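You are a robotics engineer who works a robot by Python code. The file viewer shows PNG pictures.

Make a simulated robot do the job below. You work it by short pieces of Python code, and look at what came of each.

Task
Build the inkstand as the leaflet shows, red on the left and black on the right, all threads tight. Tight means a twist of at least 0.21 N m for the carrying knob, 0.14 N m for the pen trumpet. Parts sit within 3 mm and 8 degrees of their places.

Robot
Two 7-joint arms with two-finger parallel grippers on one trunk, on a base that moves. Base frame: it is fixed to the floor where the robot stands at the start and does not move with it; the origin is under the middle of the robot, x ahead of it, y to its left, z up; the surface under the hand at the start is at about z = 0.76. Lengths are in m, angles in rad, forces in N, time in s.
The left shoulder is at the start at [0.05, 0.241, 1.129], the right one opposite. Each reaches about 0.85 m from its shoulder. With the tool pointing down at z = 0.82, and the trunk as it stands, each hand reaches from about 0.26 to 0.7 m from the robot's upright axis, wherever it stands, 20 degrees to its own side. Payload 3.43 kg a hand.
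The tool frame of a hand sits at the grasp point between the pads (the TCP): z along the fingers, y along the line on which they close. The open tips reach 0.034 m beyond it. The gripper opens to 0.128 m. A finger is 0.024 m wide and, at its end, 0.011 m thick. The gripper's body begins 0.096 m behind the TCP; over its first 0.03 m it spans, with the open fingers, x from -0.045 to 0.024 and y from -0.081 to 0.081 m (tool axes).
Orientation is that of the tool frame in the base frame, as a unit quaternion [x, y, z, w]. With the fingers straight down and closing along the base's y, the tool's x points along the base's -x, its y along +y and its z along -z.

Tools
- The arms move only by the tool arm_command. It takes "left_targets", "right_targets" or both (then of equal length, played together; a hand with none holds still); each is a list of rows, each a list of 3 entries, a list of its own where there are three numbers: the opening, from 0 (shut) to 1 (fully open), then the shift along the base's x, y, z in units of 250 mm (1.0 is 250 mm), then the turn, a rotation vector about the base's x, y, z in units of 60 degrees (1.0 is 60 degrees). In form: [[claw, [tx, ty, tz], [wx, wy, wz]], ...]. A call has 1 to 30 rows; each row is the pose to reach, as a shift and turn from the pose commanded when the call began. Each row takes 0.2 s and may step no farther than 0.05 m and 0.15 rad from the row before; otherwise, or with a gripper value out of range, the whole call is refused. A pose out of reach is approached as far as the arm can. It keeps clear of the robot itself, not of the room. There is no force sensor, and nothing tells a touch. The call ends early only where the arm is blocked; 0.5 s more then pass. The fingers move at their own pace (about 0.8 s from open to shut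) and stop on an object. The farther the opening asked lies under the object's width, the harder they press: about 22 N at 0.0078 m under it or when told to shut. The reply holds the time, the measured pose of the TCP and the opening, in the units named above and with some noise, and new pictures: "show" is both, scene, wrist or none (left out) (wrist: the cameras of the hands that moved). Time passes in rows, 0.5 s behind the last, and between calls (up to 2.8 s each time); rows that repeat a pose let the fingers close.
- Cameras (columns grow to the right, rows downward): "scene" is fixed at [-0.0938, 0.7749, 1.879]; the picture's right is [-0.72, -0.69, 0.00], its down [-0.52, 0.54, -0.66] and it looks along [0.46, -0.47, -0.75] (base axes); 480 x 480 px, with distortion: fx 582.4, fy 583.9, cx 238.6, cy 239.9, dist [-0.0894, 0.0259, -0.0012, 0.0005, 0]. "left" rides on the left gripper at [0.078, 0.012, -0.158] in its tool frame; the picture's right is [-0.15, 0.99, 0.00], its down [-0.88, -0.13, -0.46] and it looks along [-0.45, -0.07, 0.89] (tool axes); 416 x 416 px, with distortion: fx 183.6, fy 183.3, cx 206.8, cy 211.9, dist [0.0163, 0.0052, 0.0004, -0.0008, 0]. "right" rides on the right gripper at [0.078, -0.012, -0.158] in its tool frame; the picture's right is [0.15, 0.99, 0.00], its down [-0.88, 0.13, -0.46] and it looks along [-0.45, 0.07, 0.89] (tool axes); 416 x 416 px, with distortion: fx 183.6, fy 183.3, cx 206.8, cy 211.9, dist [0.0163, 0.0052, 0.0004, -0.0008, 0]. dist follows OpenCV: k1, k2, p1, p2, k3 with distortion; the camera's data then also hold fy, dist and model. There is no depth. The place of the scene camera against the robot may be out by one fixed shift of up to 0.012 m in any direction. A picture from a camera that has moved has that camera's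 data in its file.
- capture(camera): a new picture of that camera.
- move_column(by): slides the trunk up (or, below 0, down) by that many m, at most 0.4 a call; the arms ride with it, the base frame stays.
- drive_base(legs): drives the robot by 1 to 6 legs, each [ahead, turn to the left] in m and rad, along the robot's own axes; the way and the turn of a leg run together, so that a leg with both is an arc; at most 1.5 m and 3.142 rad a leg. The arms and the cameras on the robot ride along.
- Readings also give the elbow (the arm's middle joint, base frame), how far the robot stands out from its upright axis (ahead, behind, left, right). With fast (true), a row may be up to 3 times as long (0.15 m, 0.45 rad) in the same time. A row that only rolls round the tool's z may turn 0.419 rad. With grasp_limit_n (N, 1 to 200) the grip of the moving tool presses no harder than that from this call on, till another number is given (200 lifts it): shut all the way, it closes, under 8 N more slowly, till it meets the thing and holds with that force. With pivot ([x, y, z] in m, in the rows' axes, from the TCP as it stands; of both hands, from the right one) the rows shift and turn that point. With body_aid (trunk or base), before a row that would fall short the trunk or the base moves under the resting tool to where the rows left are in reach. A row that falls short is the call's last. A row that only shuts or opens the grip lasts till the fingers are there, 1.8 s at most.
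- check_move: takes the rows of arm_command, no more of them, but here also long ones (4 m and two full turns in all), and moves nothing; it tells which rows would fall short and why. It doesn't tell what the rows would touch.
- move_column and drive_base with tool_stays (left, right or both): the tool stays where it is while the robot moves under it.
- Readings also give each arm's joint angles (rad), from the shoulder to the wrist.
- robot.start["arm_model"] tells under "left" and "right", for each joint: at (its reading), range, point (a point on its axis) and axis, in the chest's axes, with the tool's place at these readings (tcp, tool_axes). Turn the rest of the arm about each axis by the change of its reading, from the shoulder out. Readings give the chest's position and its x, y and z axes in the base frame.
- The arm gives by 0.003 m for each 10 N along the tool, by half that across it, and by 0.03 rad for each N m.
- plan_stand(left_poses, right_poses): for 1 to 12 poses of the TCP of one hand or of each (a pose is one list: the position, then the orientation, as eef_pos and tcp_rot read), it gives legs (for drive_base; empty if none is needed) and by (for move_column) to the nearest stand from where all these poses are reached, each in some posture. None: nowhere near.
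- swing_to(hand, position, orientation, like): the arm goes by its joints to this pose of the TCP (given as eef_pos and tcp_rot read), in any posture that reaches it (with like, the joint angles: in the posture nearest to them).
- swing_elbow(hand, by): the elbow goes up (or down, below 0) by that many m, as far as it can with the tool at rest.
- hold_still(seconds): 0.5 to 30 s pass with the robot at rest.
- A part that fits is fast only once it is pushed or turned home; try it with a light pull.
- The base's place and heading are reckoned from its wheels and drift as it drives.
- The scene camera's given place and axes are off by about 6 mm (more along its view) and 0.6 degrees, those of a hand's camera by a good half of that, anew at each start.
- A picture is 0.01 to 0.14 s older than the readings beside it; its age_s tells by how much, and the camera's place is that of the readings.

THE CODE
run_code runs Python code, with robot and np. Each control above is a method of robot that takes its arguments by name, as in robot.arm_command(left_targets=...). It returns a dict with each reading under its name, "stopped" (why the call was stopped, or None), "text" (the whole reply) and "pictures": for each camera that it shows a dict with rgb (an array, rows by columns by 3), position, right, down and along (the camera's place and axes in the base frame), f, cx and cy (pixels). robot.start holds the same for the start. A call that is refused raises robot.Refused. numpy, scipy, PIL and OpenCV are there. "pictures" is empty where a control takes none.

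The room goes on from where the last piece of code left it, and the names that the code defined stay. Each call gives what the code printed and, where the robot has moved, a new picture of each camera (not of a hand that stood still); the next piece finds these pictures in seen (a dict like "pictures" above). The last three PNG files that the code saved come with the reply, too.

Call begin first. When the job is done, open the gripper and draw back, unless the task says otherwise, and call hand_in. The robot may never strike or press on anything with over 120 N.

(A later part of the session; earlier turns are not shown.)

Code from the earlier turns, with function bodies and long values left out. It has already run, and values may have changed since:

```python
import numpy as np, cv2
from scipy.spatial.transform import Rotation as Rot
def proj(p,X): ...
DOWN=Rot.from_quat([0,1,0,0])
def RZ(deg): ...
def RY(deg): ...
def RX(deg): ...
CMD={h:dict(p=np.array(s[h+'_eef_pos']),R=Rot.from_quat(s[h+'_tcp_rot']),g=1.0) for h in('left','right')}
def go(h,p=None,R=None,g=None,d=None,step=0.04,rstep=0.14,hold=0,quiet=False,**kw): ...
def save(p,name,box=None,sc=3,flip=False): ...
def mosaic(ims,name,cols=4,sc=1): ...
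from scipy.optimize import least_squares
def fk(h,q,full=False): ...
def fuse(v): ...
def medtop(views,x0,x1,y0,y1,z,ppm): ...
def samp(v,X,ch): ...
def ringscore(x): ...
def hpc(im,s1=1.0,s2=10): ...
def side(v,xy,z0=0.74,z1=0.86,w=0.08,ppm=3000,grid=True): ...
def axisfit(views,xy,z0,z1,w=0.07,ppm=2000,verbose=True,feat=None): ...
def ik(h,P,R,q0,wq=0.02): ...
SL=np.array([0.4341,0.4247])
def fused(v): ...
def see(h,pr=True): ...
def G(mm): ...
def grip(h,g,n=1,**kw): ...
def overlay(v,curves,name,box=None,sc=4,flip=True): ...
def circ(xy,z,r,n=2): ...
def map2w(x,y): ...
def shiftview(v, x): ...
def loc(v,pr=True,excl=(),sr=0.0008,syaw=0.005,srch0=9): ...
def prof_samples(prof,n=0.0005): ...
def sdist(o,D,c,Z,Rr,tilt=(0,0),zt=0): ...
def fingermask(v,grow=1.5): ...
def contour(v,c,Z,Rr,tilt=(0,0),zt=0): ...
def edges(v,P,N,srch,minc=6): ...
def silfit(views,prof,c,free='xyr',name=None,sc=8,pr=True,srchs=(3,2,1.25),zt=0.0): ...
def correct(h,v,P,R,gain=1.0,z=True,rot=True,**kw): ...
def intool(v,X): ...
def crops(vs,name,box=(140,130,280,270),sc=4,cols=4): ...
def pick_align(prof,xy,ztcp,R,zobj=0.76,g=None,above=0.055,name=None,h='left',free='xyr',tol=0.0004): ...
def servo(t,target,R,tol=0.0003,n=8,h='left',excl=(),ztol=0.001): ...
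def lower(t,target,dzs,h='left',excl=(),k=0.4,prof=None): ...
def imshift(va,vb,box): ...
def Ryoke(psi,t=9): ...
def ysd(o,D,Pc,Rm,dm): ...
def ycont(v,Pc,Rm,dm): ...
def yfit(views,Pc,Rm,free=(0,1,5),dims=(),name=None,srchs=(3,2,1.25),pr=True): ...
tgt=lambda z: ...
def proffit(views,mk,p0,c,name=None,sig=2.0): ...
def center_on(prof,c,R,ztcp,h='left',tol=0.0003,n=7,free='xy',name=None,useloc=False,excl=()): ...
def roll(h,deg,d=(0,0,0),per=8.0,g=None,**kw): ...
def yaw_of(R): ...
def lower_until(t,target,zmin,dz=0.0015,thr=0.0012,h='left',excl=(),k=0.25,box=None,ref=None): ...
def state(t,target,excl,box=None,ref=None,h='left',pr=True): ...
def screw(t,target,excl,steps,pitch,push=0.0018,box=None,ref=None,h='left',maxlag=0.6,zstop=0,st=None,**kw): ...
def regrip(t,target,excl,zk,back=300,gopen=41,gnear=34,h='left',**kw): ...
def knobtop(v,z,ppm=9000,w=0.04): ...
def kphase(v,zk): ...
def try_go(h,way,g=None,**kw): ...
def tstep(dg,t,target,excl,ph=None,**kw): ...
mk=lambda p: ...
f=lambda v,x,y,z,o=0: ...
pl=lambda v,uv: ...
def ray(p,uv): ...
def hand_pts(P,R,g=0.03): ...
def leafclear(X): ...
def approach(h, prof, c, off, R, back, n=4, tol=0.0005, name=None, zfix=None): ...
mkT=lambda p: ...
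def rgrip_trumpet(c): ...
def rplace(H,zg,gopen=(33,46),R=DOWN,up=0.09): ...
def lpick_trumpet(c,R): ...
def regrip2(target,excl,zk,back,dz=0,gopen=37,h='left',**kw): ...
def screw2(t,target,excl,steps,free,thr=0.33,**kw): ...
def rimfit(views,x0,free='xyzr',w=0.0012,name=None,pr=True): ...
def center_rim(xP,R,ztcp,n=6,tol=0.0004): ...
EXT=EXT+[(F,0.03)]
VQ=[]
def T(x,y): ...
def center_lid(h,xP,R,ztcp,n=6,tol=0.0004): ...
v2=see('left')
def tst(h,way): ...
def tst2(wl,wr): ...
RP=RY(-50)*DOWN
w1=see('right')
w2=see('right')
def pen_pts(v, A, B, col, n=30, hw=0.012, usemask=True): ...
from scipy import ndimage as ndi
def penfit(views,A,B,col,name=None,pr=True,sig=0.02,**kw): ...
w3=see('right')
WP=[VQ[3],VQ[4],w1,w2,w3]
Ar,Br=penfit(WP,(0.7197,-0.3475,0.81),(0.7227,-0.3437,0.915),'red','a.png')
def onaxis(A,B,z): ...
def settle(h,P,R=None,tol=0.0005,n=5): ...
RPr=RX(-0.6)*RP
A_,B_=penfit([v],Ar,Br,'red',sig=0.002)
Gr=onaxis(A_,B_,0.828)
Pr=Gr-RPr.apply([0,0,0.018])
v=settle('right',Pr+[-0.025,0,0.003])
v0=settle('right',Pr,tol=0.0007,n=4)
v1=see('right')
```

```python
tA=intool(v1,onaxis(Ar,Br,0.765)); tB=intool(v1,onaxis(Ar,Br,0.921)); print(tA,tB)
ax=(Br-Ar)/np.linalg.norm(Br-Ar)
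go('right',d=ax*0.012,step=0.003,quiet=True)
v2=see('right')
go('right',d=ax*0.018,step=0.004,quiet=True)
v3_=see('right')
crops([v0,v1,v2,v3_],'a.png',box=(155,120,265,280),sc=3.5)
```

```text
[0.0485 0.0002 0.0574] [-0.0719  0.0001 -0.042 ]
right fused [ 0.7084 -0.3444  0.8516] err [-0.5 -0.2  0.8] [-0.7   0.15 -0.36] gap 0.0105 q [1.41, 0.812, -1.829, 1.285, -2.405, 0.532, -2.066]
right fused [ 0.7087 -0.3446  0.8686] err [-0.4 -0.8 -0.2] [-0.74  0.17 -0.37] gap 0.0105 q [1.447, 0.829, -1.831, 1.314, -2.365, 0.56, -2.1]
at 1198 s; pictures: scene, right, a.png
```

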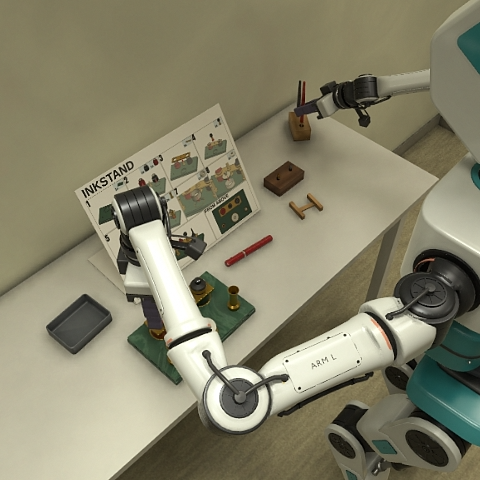

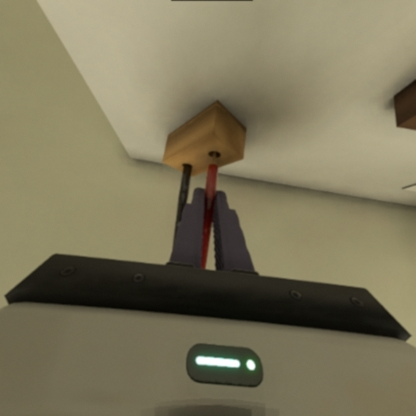

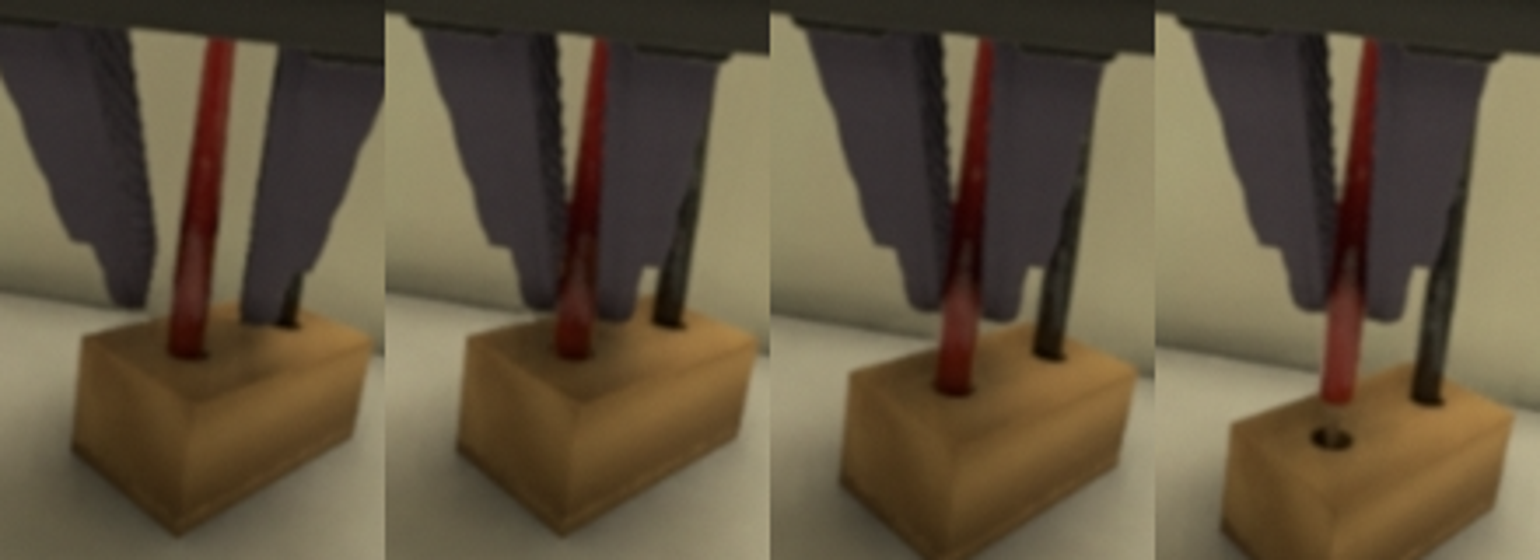

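```python
go('right',d=[0,0,0.035],step=0.006,quiet=True)
v4=see('right')
go('right',d=[-0.06,0.01,0.02],step=0.015,quiet=True)
v5=see('right')
crops([v4,v5],'a.png',box=(175,120,250,220),sc=8)
# orientation that makes the pen vertical
dT=(tB-tA)/np.linalg.norm(tB-tA); print(dT, np.degrees(np.arctan2(-dT[0],-dT[2])))
HX=np.array([0.44,0.05,0.91]); RH=RZ(45)*RY(-49.5)*DOWN; PH=HX-RH.apply([0,0,0.018])
print(try_go('right',[((0.58,-0.25,0.95),RZ(12)*RY(-49.5)*DOWN),((0.48,-0.08,0.94),RZ(35)*RY(-49.5)*DOWN),(PH,RH)],step=0.025))
v6=see('right'); print(imshift(v5,v6,(205,150,222,200)))
```

```text
right fused [ 0.7098 -0.3445  0.9048] err [ 0.6 -0.6  0.9] [-0.7   0.15 -0.36] gap 0.0105 q [1.52, 0.853, -1.826, 1.361, -2.281, 0.614, -2.168]
right fused [ 0.6494 -0.3351  0.9247] err [ 0.3 -1.2  0.9] [-0.73  0.16 -0.4 ] gap 0.0105 q [1.546, 1.021, -1.799, 1.684, -2.407, 0.759, -2.042]
[-0.7711 -0.0004 -0.6368] 50.44889780755575
True
right fused [0.4298 0.0396 0.922 ] err [-0.6 -0.7  0.3] [-0.44 -0.08 -0.67] gap 0.0107 q [1.511, 0.524, -1.801, 2.225, -2.601, 0.998, -1.869]
[-0.02  1.6   0.82]
at 1207 s; pictures: scene, right, a.png
```

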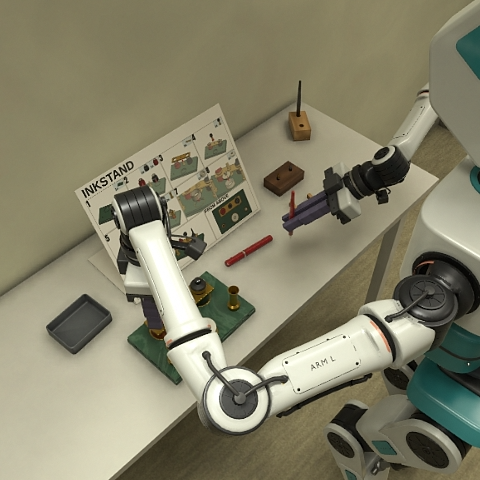

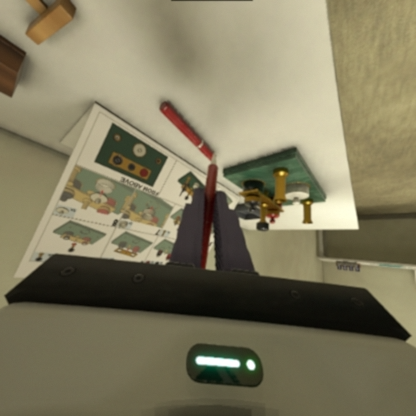

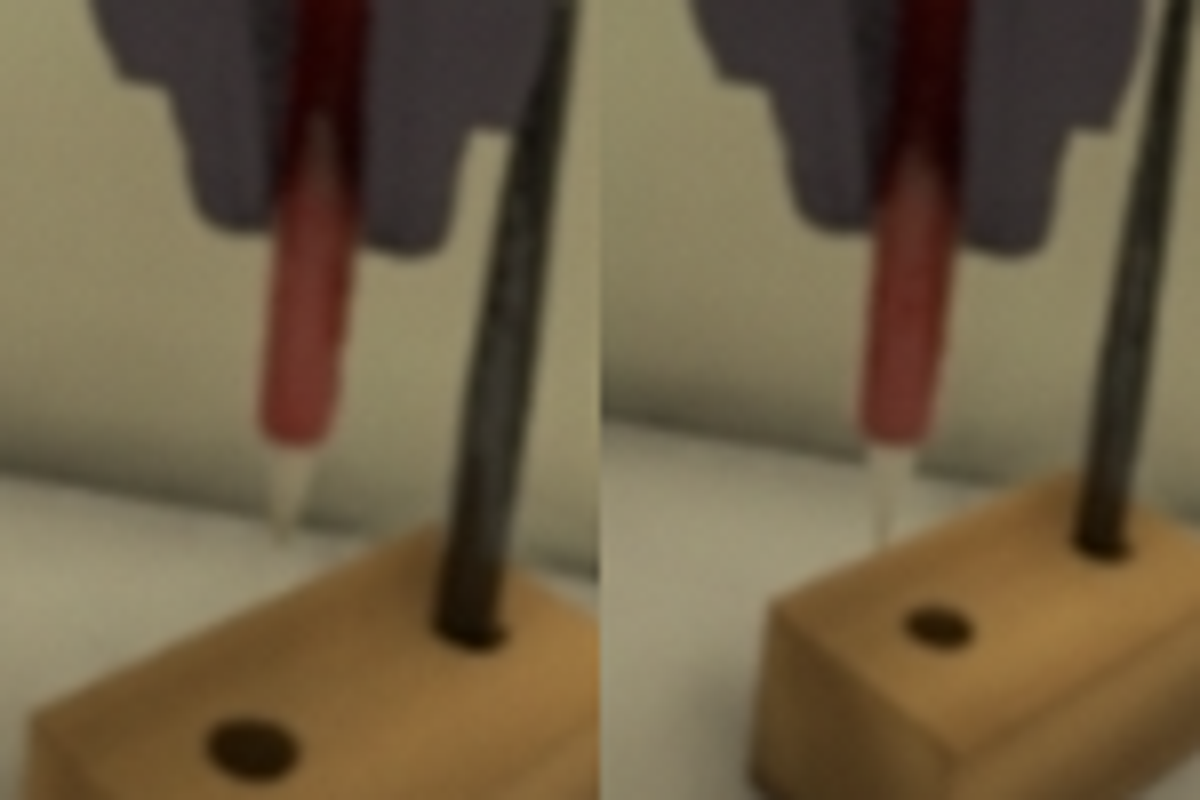

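```python
def penw(v,tA,tB): P,R=v['tool']; return P+R.apply(tA),P+R.apply(tB)
Aw,Bw=penw(v6,tA,tB); print(Aw,Bw)
print(try_go('left',[((0.43,0.30,1.03),RZ(20)*DOWN),((0.44,0.17,1.0),RZ(20)*DOWN)],G(60),step=0.03))
l1=see('left')
print(try_go('left',[((0.45,0.20,1.05),RZ(70)*DOWN),((0.46,0.20,1.05),RZ(150)*DOWN),((0.46,0.20,1.05),RZ(225)*DOWN),((0.47,0.12,1.05),RZ(225)*DOWN)],step=0.03))
l2=see('left')
ims=[overlay(v,[Aw+(Bw-Aw)*np.linspace(0,1,12)[:,None]],None,box=(0,0,416,300),sc=2) for v in(l1,l2)]
mosaic(ims,'a.png',cols=2)
```

```text
[0.4385 0.0476 0.8479] [0.4401 0.0506 1.0039]
True
left fused [0.4414 0.1695 0.9998] err [ 1.4 -0.5 -0.2] [-0.04 -0.04  0.04] gap 0.0599 q [1.524, 0.684, -1.253, 1.824, -1.532, 1.857, -1.653]
left hand would fall short: row 24, 25, 26, 27, 28, 29, 30 (row 24: joint 6, 7 at its end (1 is at the shoulder); short by 0.002 m and 1.85 rad; another posture of the arm reaches the last pose; with body_aid the robot looks for a place from which the rows are in reach)
False
left fused [0.4413 0.1697 0.9998] err [ 1.3 -0.3 -0.2] [ 0.04 -0.01  0.04] gap 0.0599 q [1.524, 0.684, -1.253, 1.824, -1.532, 1.859, -1.653]
at 1210 s; pictures: scene, left, a.png
```

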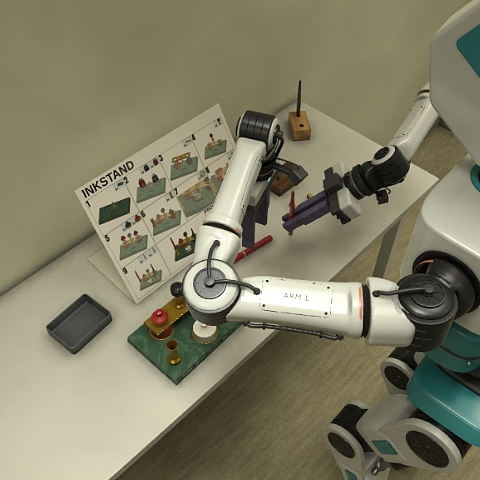

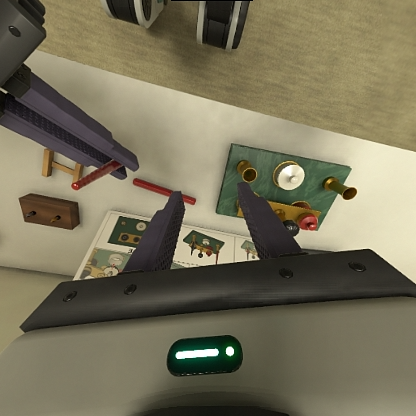

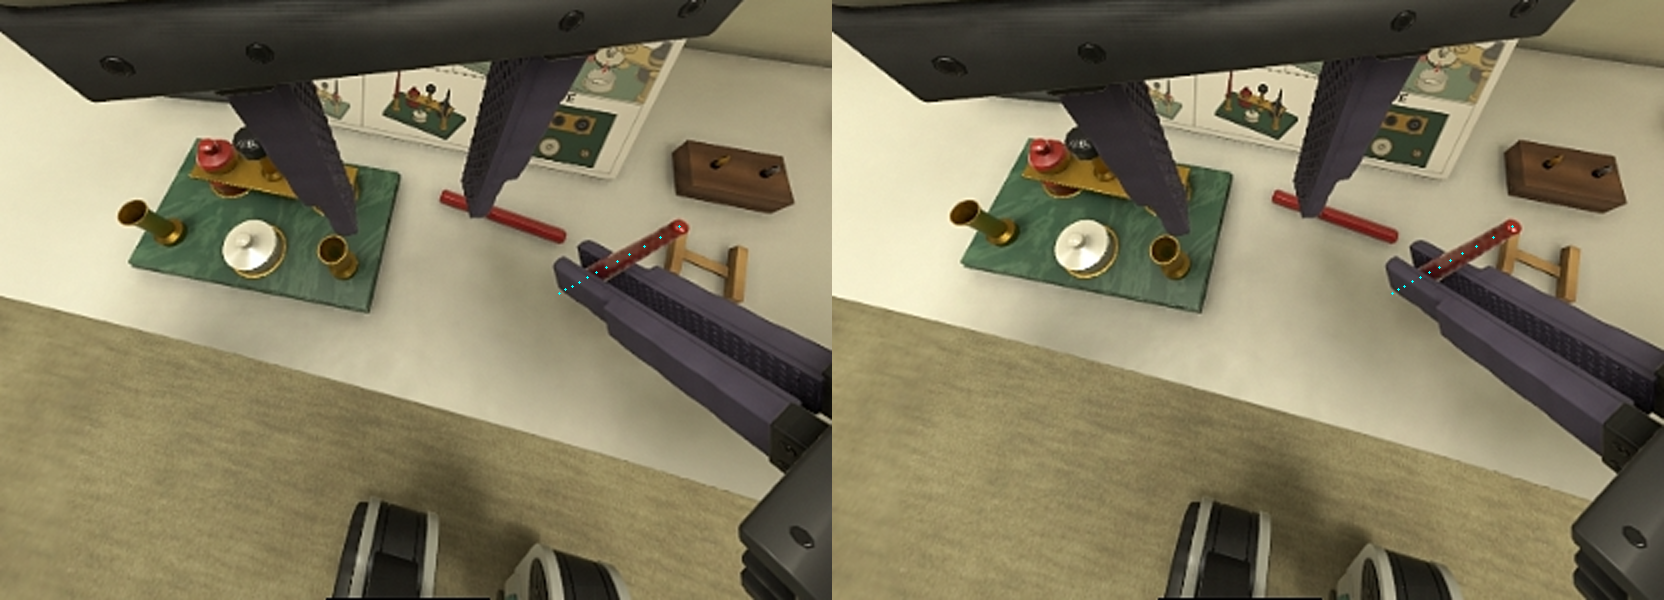

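```python
print(try_go('left',[((0.45,0.20,1.03),RZ(70)*DOWN),((0.46,0.20,1.03),RZ(130)*DOWN)],step=0.03))
l1b=see('left')
print(try_go('left',[((0.46,0.20,1.03),RZ(225)*DOWN),((0.49,0.12,1.03),RZ(225)*DOWN)],step=0.03))
l2=see('left')
ims=[overlay(v,[Aw+(Bw-Aw)*np.linspace(0,1,12)[:,None]],None,box=(0,0,416,300),sc=2) for v in(l1b,l2)]
mosaic(ims,'a.png',cols=2)
```

```text
True
left fused [0.4624 0.2006 1.0312] err [2.4 0.6 1.2] [ 0.1  -0.11 -0.19] gap 0.0599 q [1.789, 0.745, -1.508, 1.721, -1.381, 1.752, 0.122]
True
left fused [0.4913 0.1197 1.0296] err [ 1.3 -0.3 -0.4] [ 0.06 -0.2  -0.34] gap 0.0599 q [1.838, 0.483, -1.604, 1.52, -1.342, 1.672, 1.824]
at 1218 s; pictures: scene, left, a.png
```

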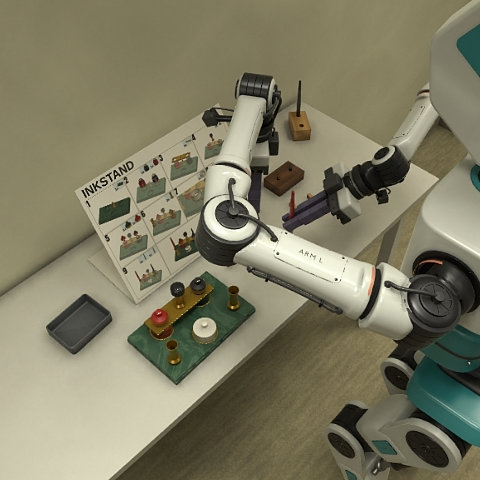

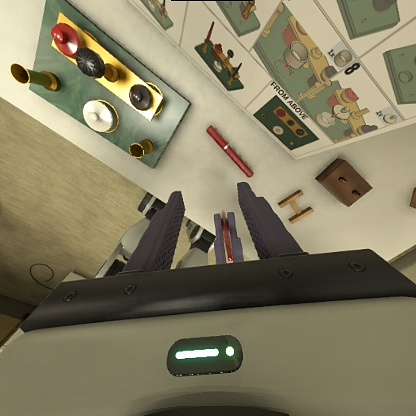

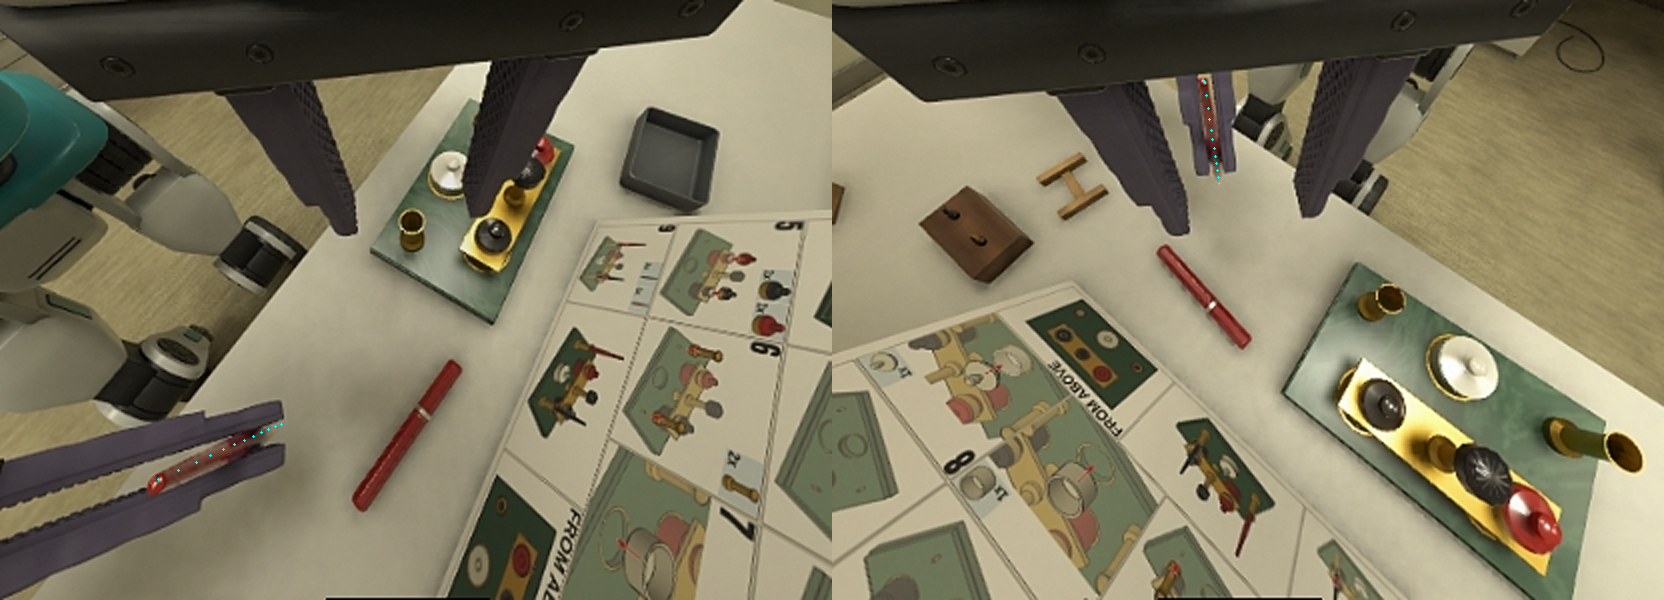

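```python
Al,Bl=penfit([l1,l2,l1b],onaxis(Aw,Bw,0.935),onaxis(Aw,Bw,0.995),'red',sig=0.002,hw=0.009,name='b.png'); print(onaxis(Aw,Bw,0.935),onaxis(Aw,Bw,0.995))
d=(Bw-Aw)/np.linalg.norm(Bw-Aw); dR=Rot.from_rotvec(np.cross(d,[0,0,1]))
Rn=dR*CMD['right']['R']; Gp=CMD['right']['p']+CMD['right']['R'].apply([0,0,0.018])
go('right',Gp-Rn.apply([0,0,0.018]),Rn,quiet=True)
v6=see('right'); Aw,Bw=penw(v6,tA,tB); print(Aw,Bw)
RHl=RZ(224.4)*DOWN; Gw=onaxis(Aw,Bw,0.95)
print(try_go('left',[((0.48,0.11,1.06),RHl),(np.r_[Gw[:2],1.06],RHl)],G(30),step=0.02))
l3=settle('left',np.r_[Gw[:2],1.055],n=4)
A3,B3=penfit([l3],onaxis(Aw,Bw,0.935),onaxis(Aw,Bw,0.995),'red',sig=0.002,hw=0.009)
print(intool(l3,A3),intool(l3,B3))
overlay(l3,[Aw+(Bw-Aw)*np.linspace(0,1,12)[:,None]],'a.png',box=(150,120,270,260),sc=6);
```

```text
red [0.4384 0.0481 0.935 ] [0.4399 0.0496 0.995 ] lean deg [1.4 1.4] n [30, 30, 30] res 0.22
[0.4394 0.0493 0.935 ] [0.44   0.0504 0.995 ]
right fused [0.4306 0.0396 0.9218] err [ 0.4 -0.5  0.4] [-0.3  -0.01 -0.75] gap 0.0107 q [1.484, 0.536, -1.806, 2.229, -2.655, 0.986, -1.852]
[0.44   0.0492 0.8479] [0.4402 0.0488 1.0039]
True
  e [2.54 1.16 6.25] [-0.1  -0.11 -0.15]
  e [-0.81  0.07  0.14] [-0.1  -0.1  -0.16]
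  e [-0.8   0.07  0.14] [-0.11 -0.11 -0.16]
  e [ 1.    0.17 -0.63] [-0.12 -0.07 -0.15]
red [0.4405 0.0483 0.935 ] [0.4429 0.0487 0.995 ] lean deg [2.2 0.4] n [21] res 0.21
[-0.0009 -0.0001  0.1194] [0.001  0.0013 0.0594]
at 1224 s; pictures: scene, left, b.png, a.png
```

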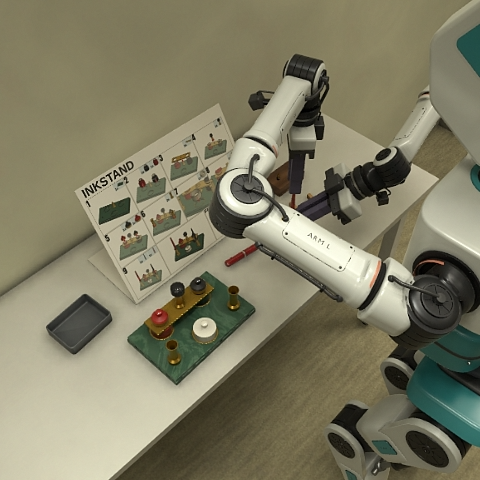

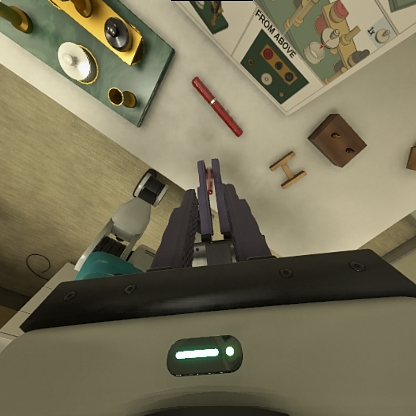

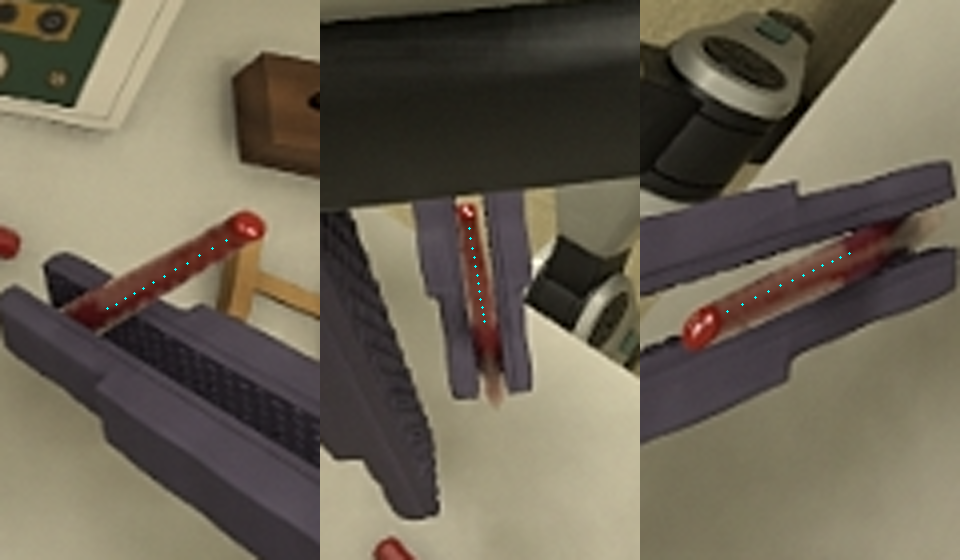

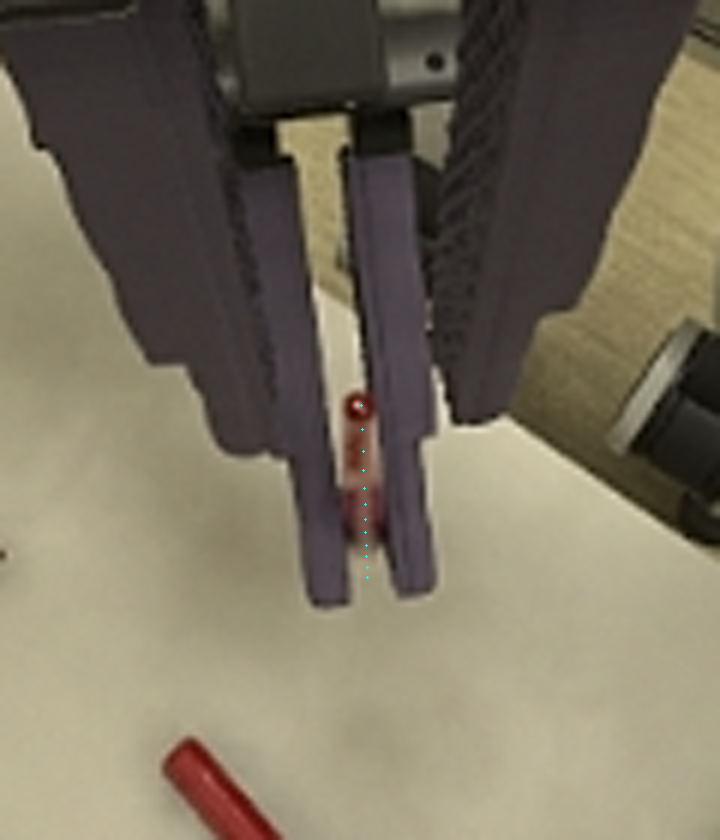

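```python
TG=np.array([0.4398,0.0483])
print(try_go('left',[(CMD['left']['p']+[-0.001,0,-0.045],RHl)],step=0.008))
l4=settle('left',np.r_[TG,1.01],tol=0.0007,n=3)
print(try_go('left',[(CMD['left']['p']+[0,0,-0.029],RHl)],step=0.006))
l5=settle('left',np.r_[TG,0.981],tol=0.0006,n=5)
r5=see('right')
mosaic([overlay(l5,[Aw+(Bw-Aw)*np.linspace(0,1,12)[:,None]],None,box=(150,120,270,280),sc=5),overlay(r5,[],None,box=(150,120,270,280),sc=5)],'a.png',cols=2)
```

```text
True
  e [-0.51  0.56  0.1 ] [-0.15 -0.08 -0.12]
True
  e [-0.49  1.5  -0.33] [-0.09 -0.08 -0.15]
  e [-0.48 -1.05 -0.59] [-0.1  -0.02 -0.16]
  e [-0.67 -1.06 -0.56] [-0.09 -0.02 -0.2 ]
  e [1.01 0.25 0.93] [-0.1  -0.07 -0.17]
  e [-0.03 -1.16 -0.33] [-0.11 -0.04 -0.12]
right fused [0.4307 0.0395 0.9215] err [ 0.5 -0.6  0.1] [-0.32 -0.03 -0.72] gap 0.0107 q [1.484, 0.536, -1.806, 2.229, -2.655, 0.986, -1.854]
at 1232 s; pictures: scene, left, a.png
```

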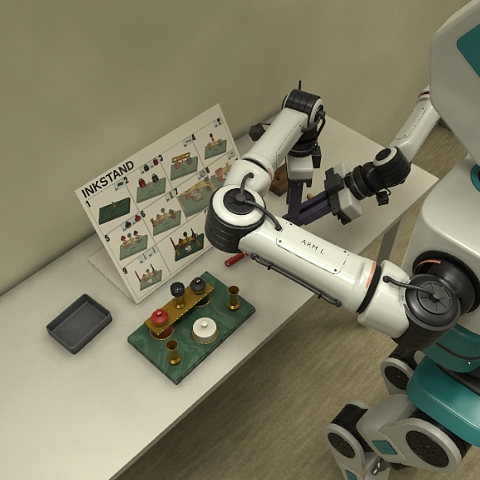

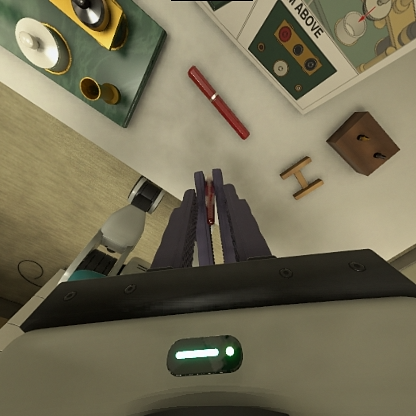

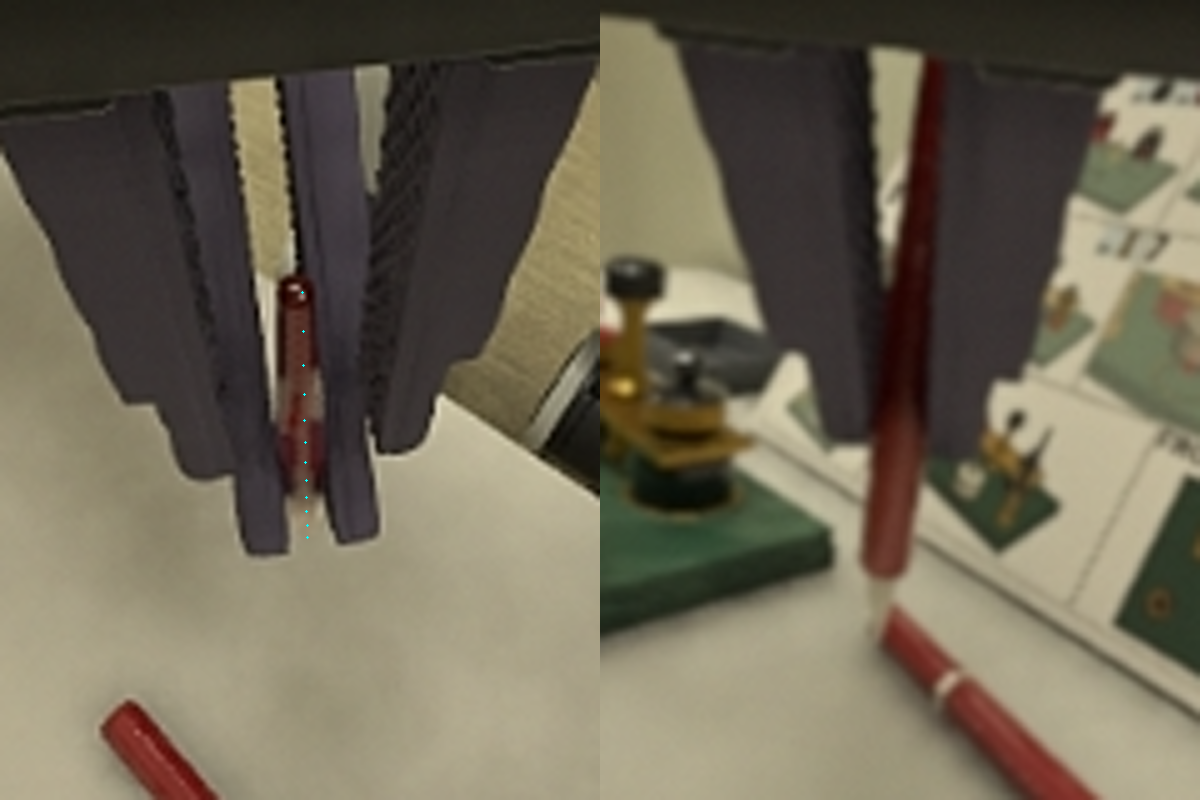

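```python
grip('left',G(16),grasp_limit_n=18)
grip('left',0.0)
l6=see('left'); r6=see('right')
mosaic([overlay(l6,[],None,box=(150,120,270,280),sc=5),overlay(r6,[],None,box=(150,120,270,280),sc=5)],'a.png',cols=2)
```

```text
gap 0.0164
gap 0.0091
left fused [0.4395 0.0483 0.981 ] err [1.4 0.4 0.5] [-0.14 -0.02 -0.3 ] gap 0.0091 q [1.773, 0.363, -1.63, 1.674, -1.381, 1.562, 2.073]
right fused [0.4307 0.0394 0.9214] err [ 0.5 -0.7 -0. ] [-0.34  0.04 -0.67] gap 0.0107 q [1.484, 0.538, -1.806, 2.229, -2.653, 0.984, -1.854]
at 1234 s; pictures: scene, left, a.png
```

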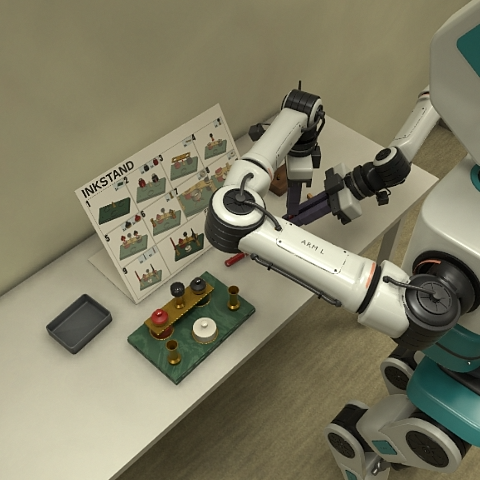

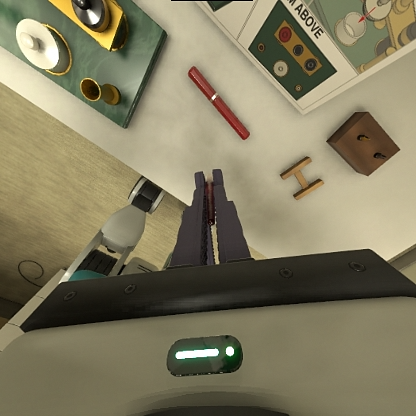

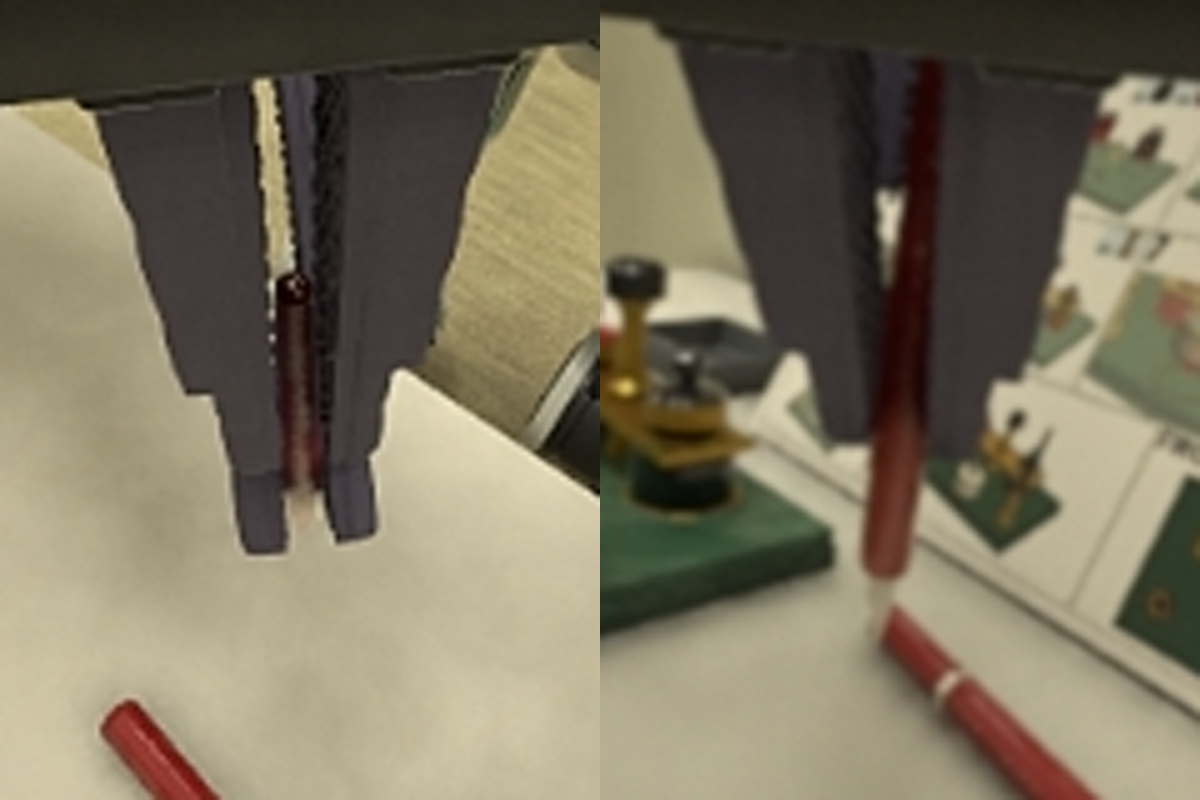

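```python
grip('right',G(16)); grip('right',G(40))
r7=see('right'); l7=see('left')
print(try_go('right',[(CMD['right']['p']+[-0.03,-0.03,-0.003],CMD['right']['R'])],G(60),step=0.01))
r8=see('right'); l8=see('left')
mosaic([overlay(l8,[],None,box=(150,120,270,280),sc=4),overlay(r7,[],None,box=(150,120,270,280),sc=4),overlay(r8,[Aw+(Bw-Aw)*np.linspace(0,1,12)[:,None]],None,box=(150,120,270,280),sc=4)],'a.png',cols=3)
```

```text
gap 0.0156
gap 0.0395
right fused [0.4307 0.0393 0.9214] err [ 0.5 -0.8 -0. ] [-0.33  0.04 -0.67] gap 0.0395 q [1.484, 0.538, -1.806, 2.229, -2.653, 0.984, -1.854]
left fused [0.4395 0.0483 0.981 ] err [1.4 0.4 0.5] [-0.14 -0.02 -0.19] gap 0.0091 q [1.773, 0.363, -1.63, 1.674, -1.381, 1.562, 2.075]
True
right fused [0.4003 0.0084 0.9186] err [ 0.1 -1.7  0.2] [-0.36  0.02 -0.68] gap 0.0594 q [1.461, 0.648, -1.831, 2.374, -2.724, 1.025, -1.834]
left fused [0.4395 0.0482 0.981 ] err [1.4 0.3 0.5] [-0.14 -0.02 -0.19] gap 0.0091 q [1.773, 0.363, -1.63, 1.674, -1.381, 1.562, 2.075]
at 1240 s; pictures: scene, right, a.png
```

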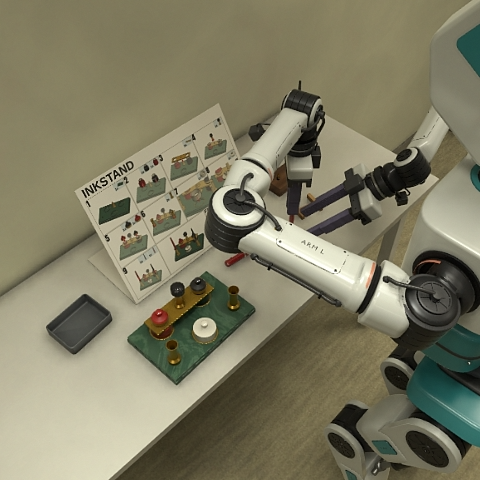

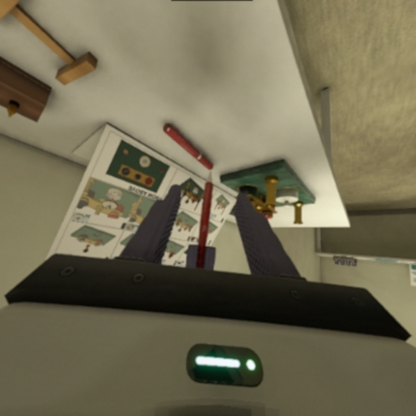

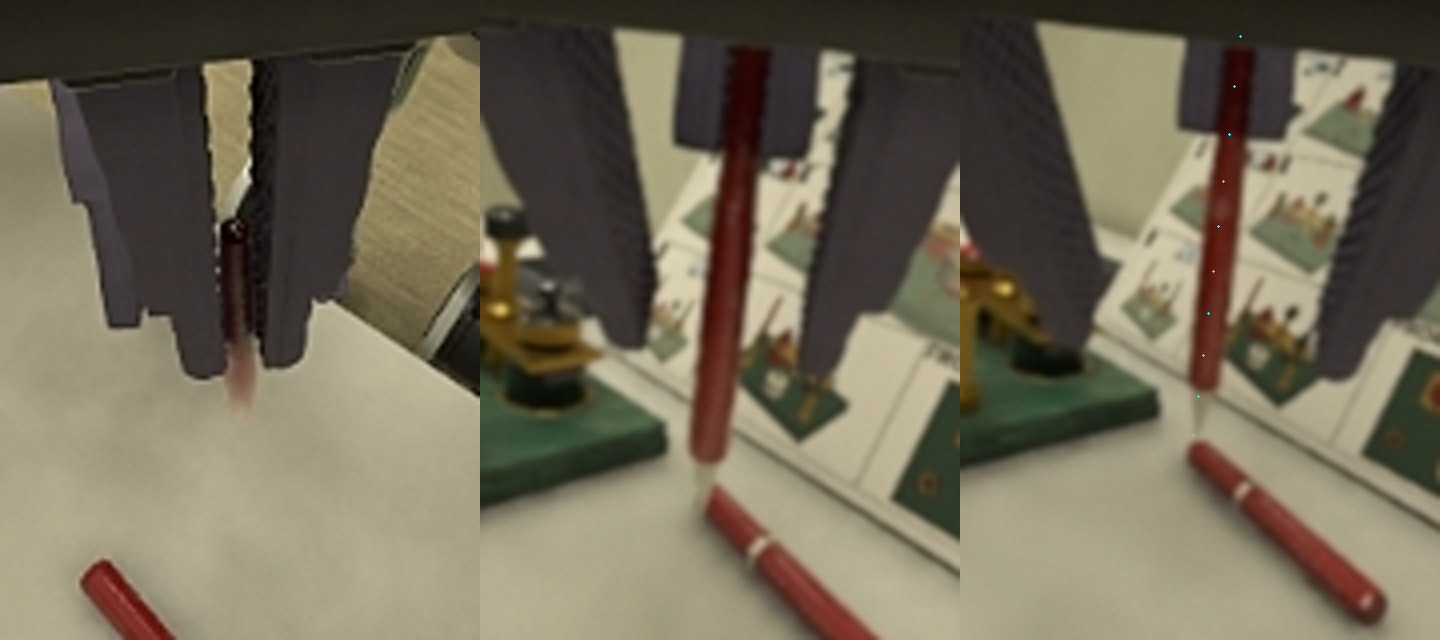

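```python
print(try_go('right',[(CMD['right']['p']+[-0.005,-0.015,-0.01],RZ(47)*RY(-48)*DOWN)],G(70),step=0.01))
def viewin(v,vt):
    # view v expressed in a frame where the tool of vt stands at the origin, fingers down
    P,R=vt['tool']; Q=DOWN*R.inv(); w=dict(v)
    w['position']=Q.apply(np.array(v['position'])-P)
    for k in('right','down','along'): w[k]=Q.apply(np.array(v[k]))
    return w
PV=[]
for dg in(0,-45,-45,-45,-45):
    if dg: roll('left',dg)
    a=see('left',False); b=see('right',False); PV.append((a,b))
W=[viewin(b,a) for a,b in PV]
Ai,Bi=penfit(W,(0,0,-0.112),(0,0,-0.04),'red',hw=0.009,usemask=False,name='a.png')
```

```text
True
red [ 0.001 -0.    -0.112] [ 0.0004  0.0001 -0.04  ] lean deg [-0.5  0.1] n [30, 30, 30, 30, 30] res 0.15
at 1252 s; pictures: scene, right, left, a.png
```

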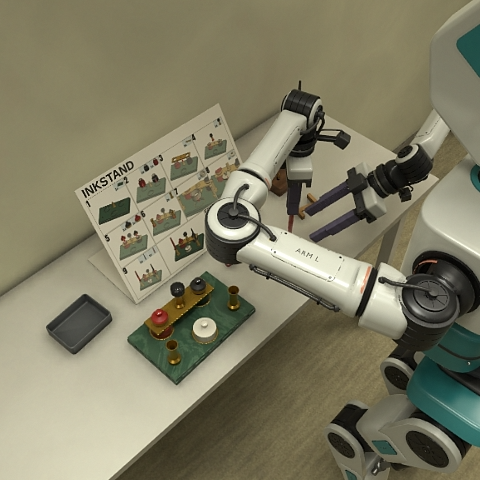

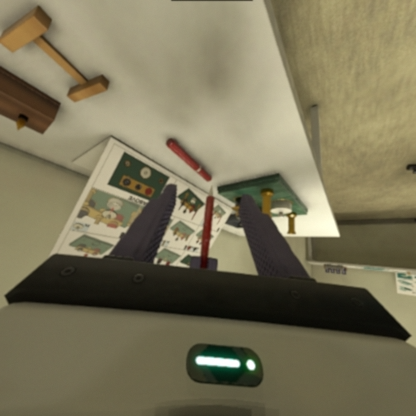

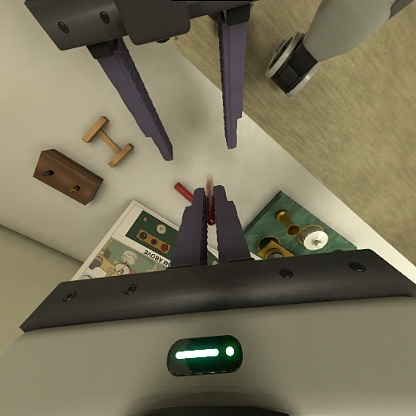

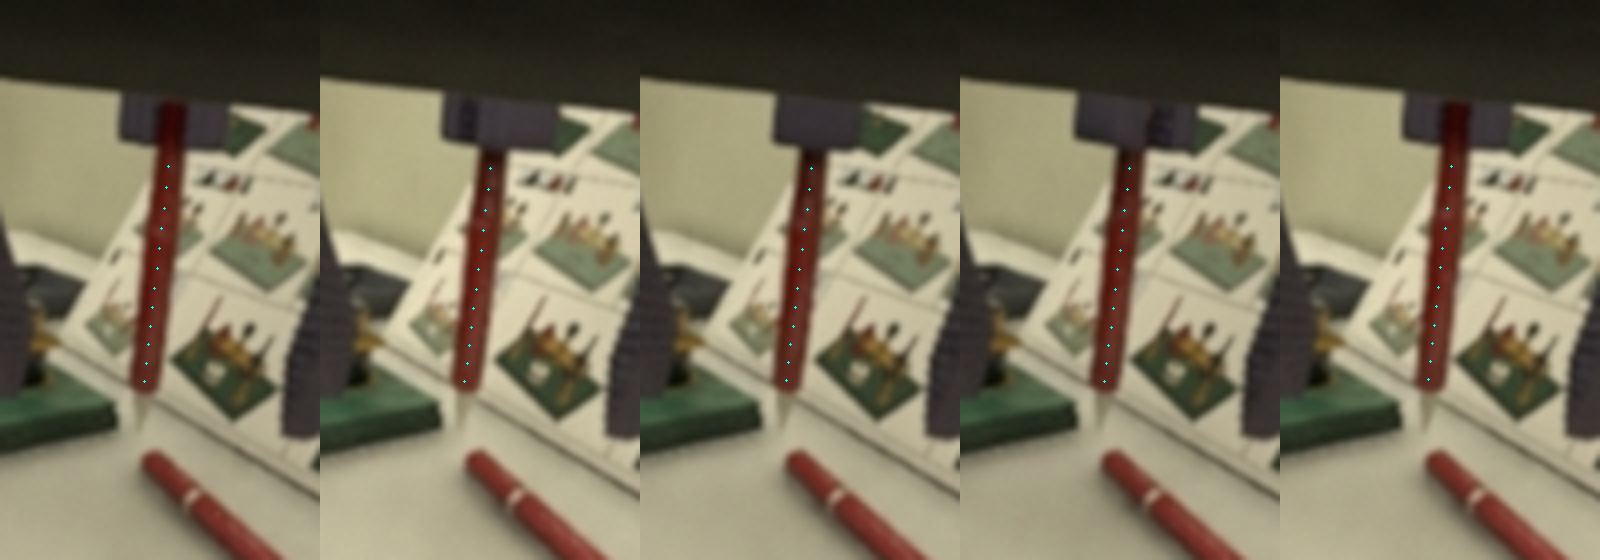

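```python
mosaic([side(w,(0.001,0),-0.15,-0.09,0.04,8000)[0] for w in W],'b.png',cols=5)
tP=np.array([-0.0011,0,0.133])
print(try_go('right',[((0.44,-0.10,0.93),RZ(35)*RY(-45)*DOWN),((0.55,-0.28,0.95),RZ(8)*RY(-45)*DOWN)],step=0.03))
RL=RZ(30)*DOWN
print(try_go('left',[((0.44,0.06,1.025),RZ(44)*DOWN),((0.435,0.33,1.025),RL)],step=0.025))
m1=loc(see('left'),True,EXT)
print(try_go('left',[((0.433,0.4238,1.02),RL),((0.433,0.4238,1.005),RL)],step=0.02))
m2=loc(see('left'),True,EXT)
xs=rimfit([m1,m2],[SL[0],SL[1],0.844,0.0105],'xyzr',w=0.0008,name='a.png')
```

```text
True
True
left fused [0.437  0.3306 1.0245] err [ 2.   0.6 -0.5] [ 0.12  0.11 -0.03] gap 0.0091 q [1.693, 1.094, -1.393, 1.803, -1.447, 1.84, -1.89]
loc n 48 res px 0.05 shift mm [ 0.75 -0.27  1.23] deg [-0.   -0.    0.04] tool [0.4377 0.3304 1.0258]
True
left fused [0.4355 0.4246 1.0063] err [2.5 0.8 1.3] [0.11 0.11 0.03] gap 0.0091 q [1.637, 1.258, -1.384, 1.693, -1.52, 1.819, -2.176]
loc n 43 res px 0.04 shift mm [ 0.36 -0.25  0.83] deg [-0.01 -0.    0.03] tool [0.4359 0.4244 1.0071]
rim [0.4339 0.4234 0.8461 0.0107] 0.83
at 1261 s; pictures: scene, right, left, b.png, a.png
```

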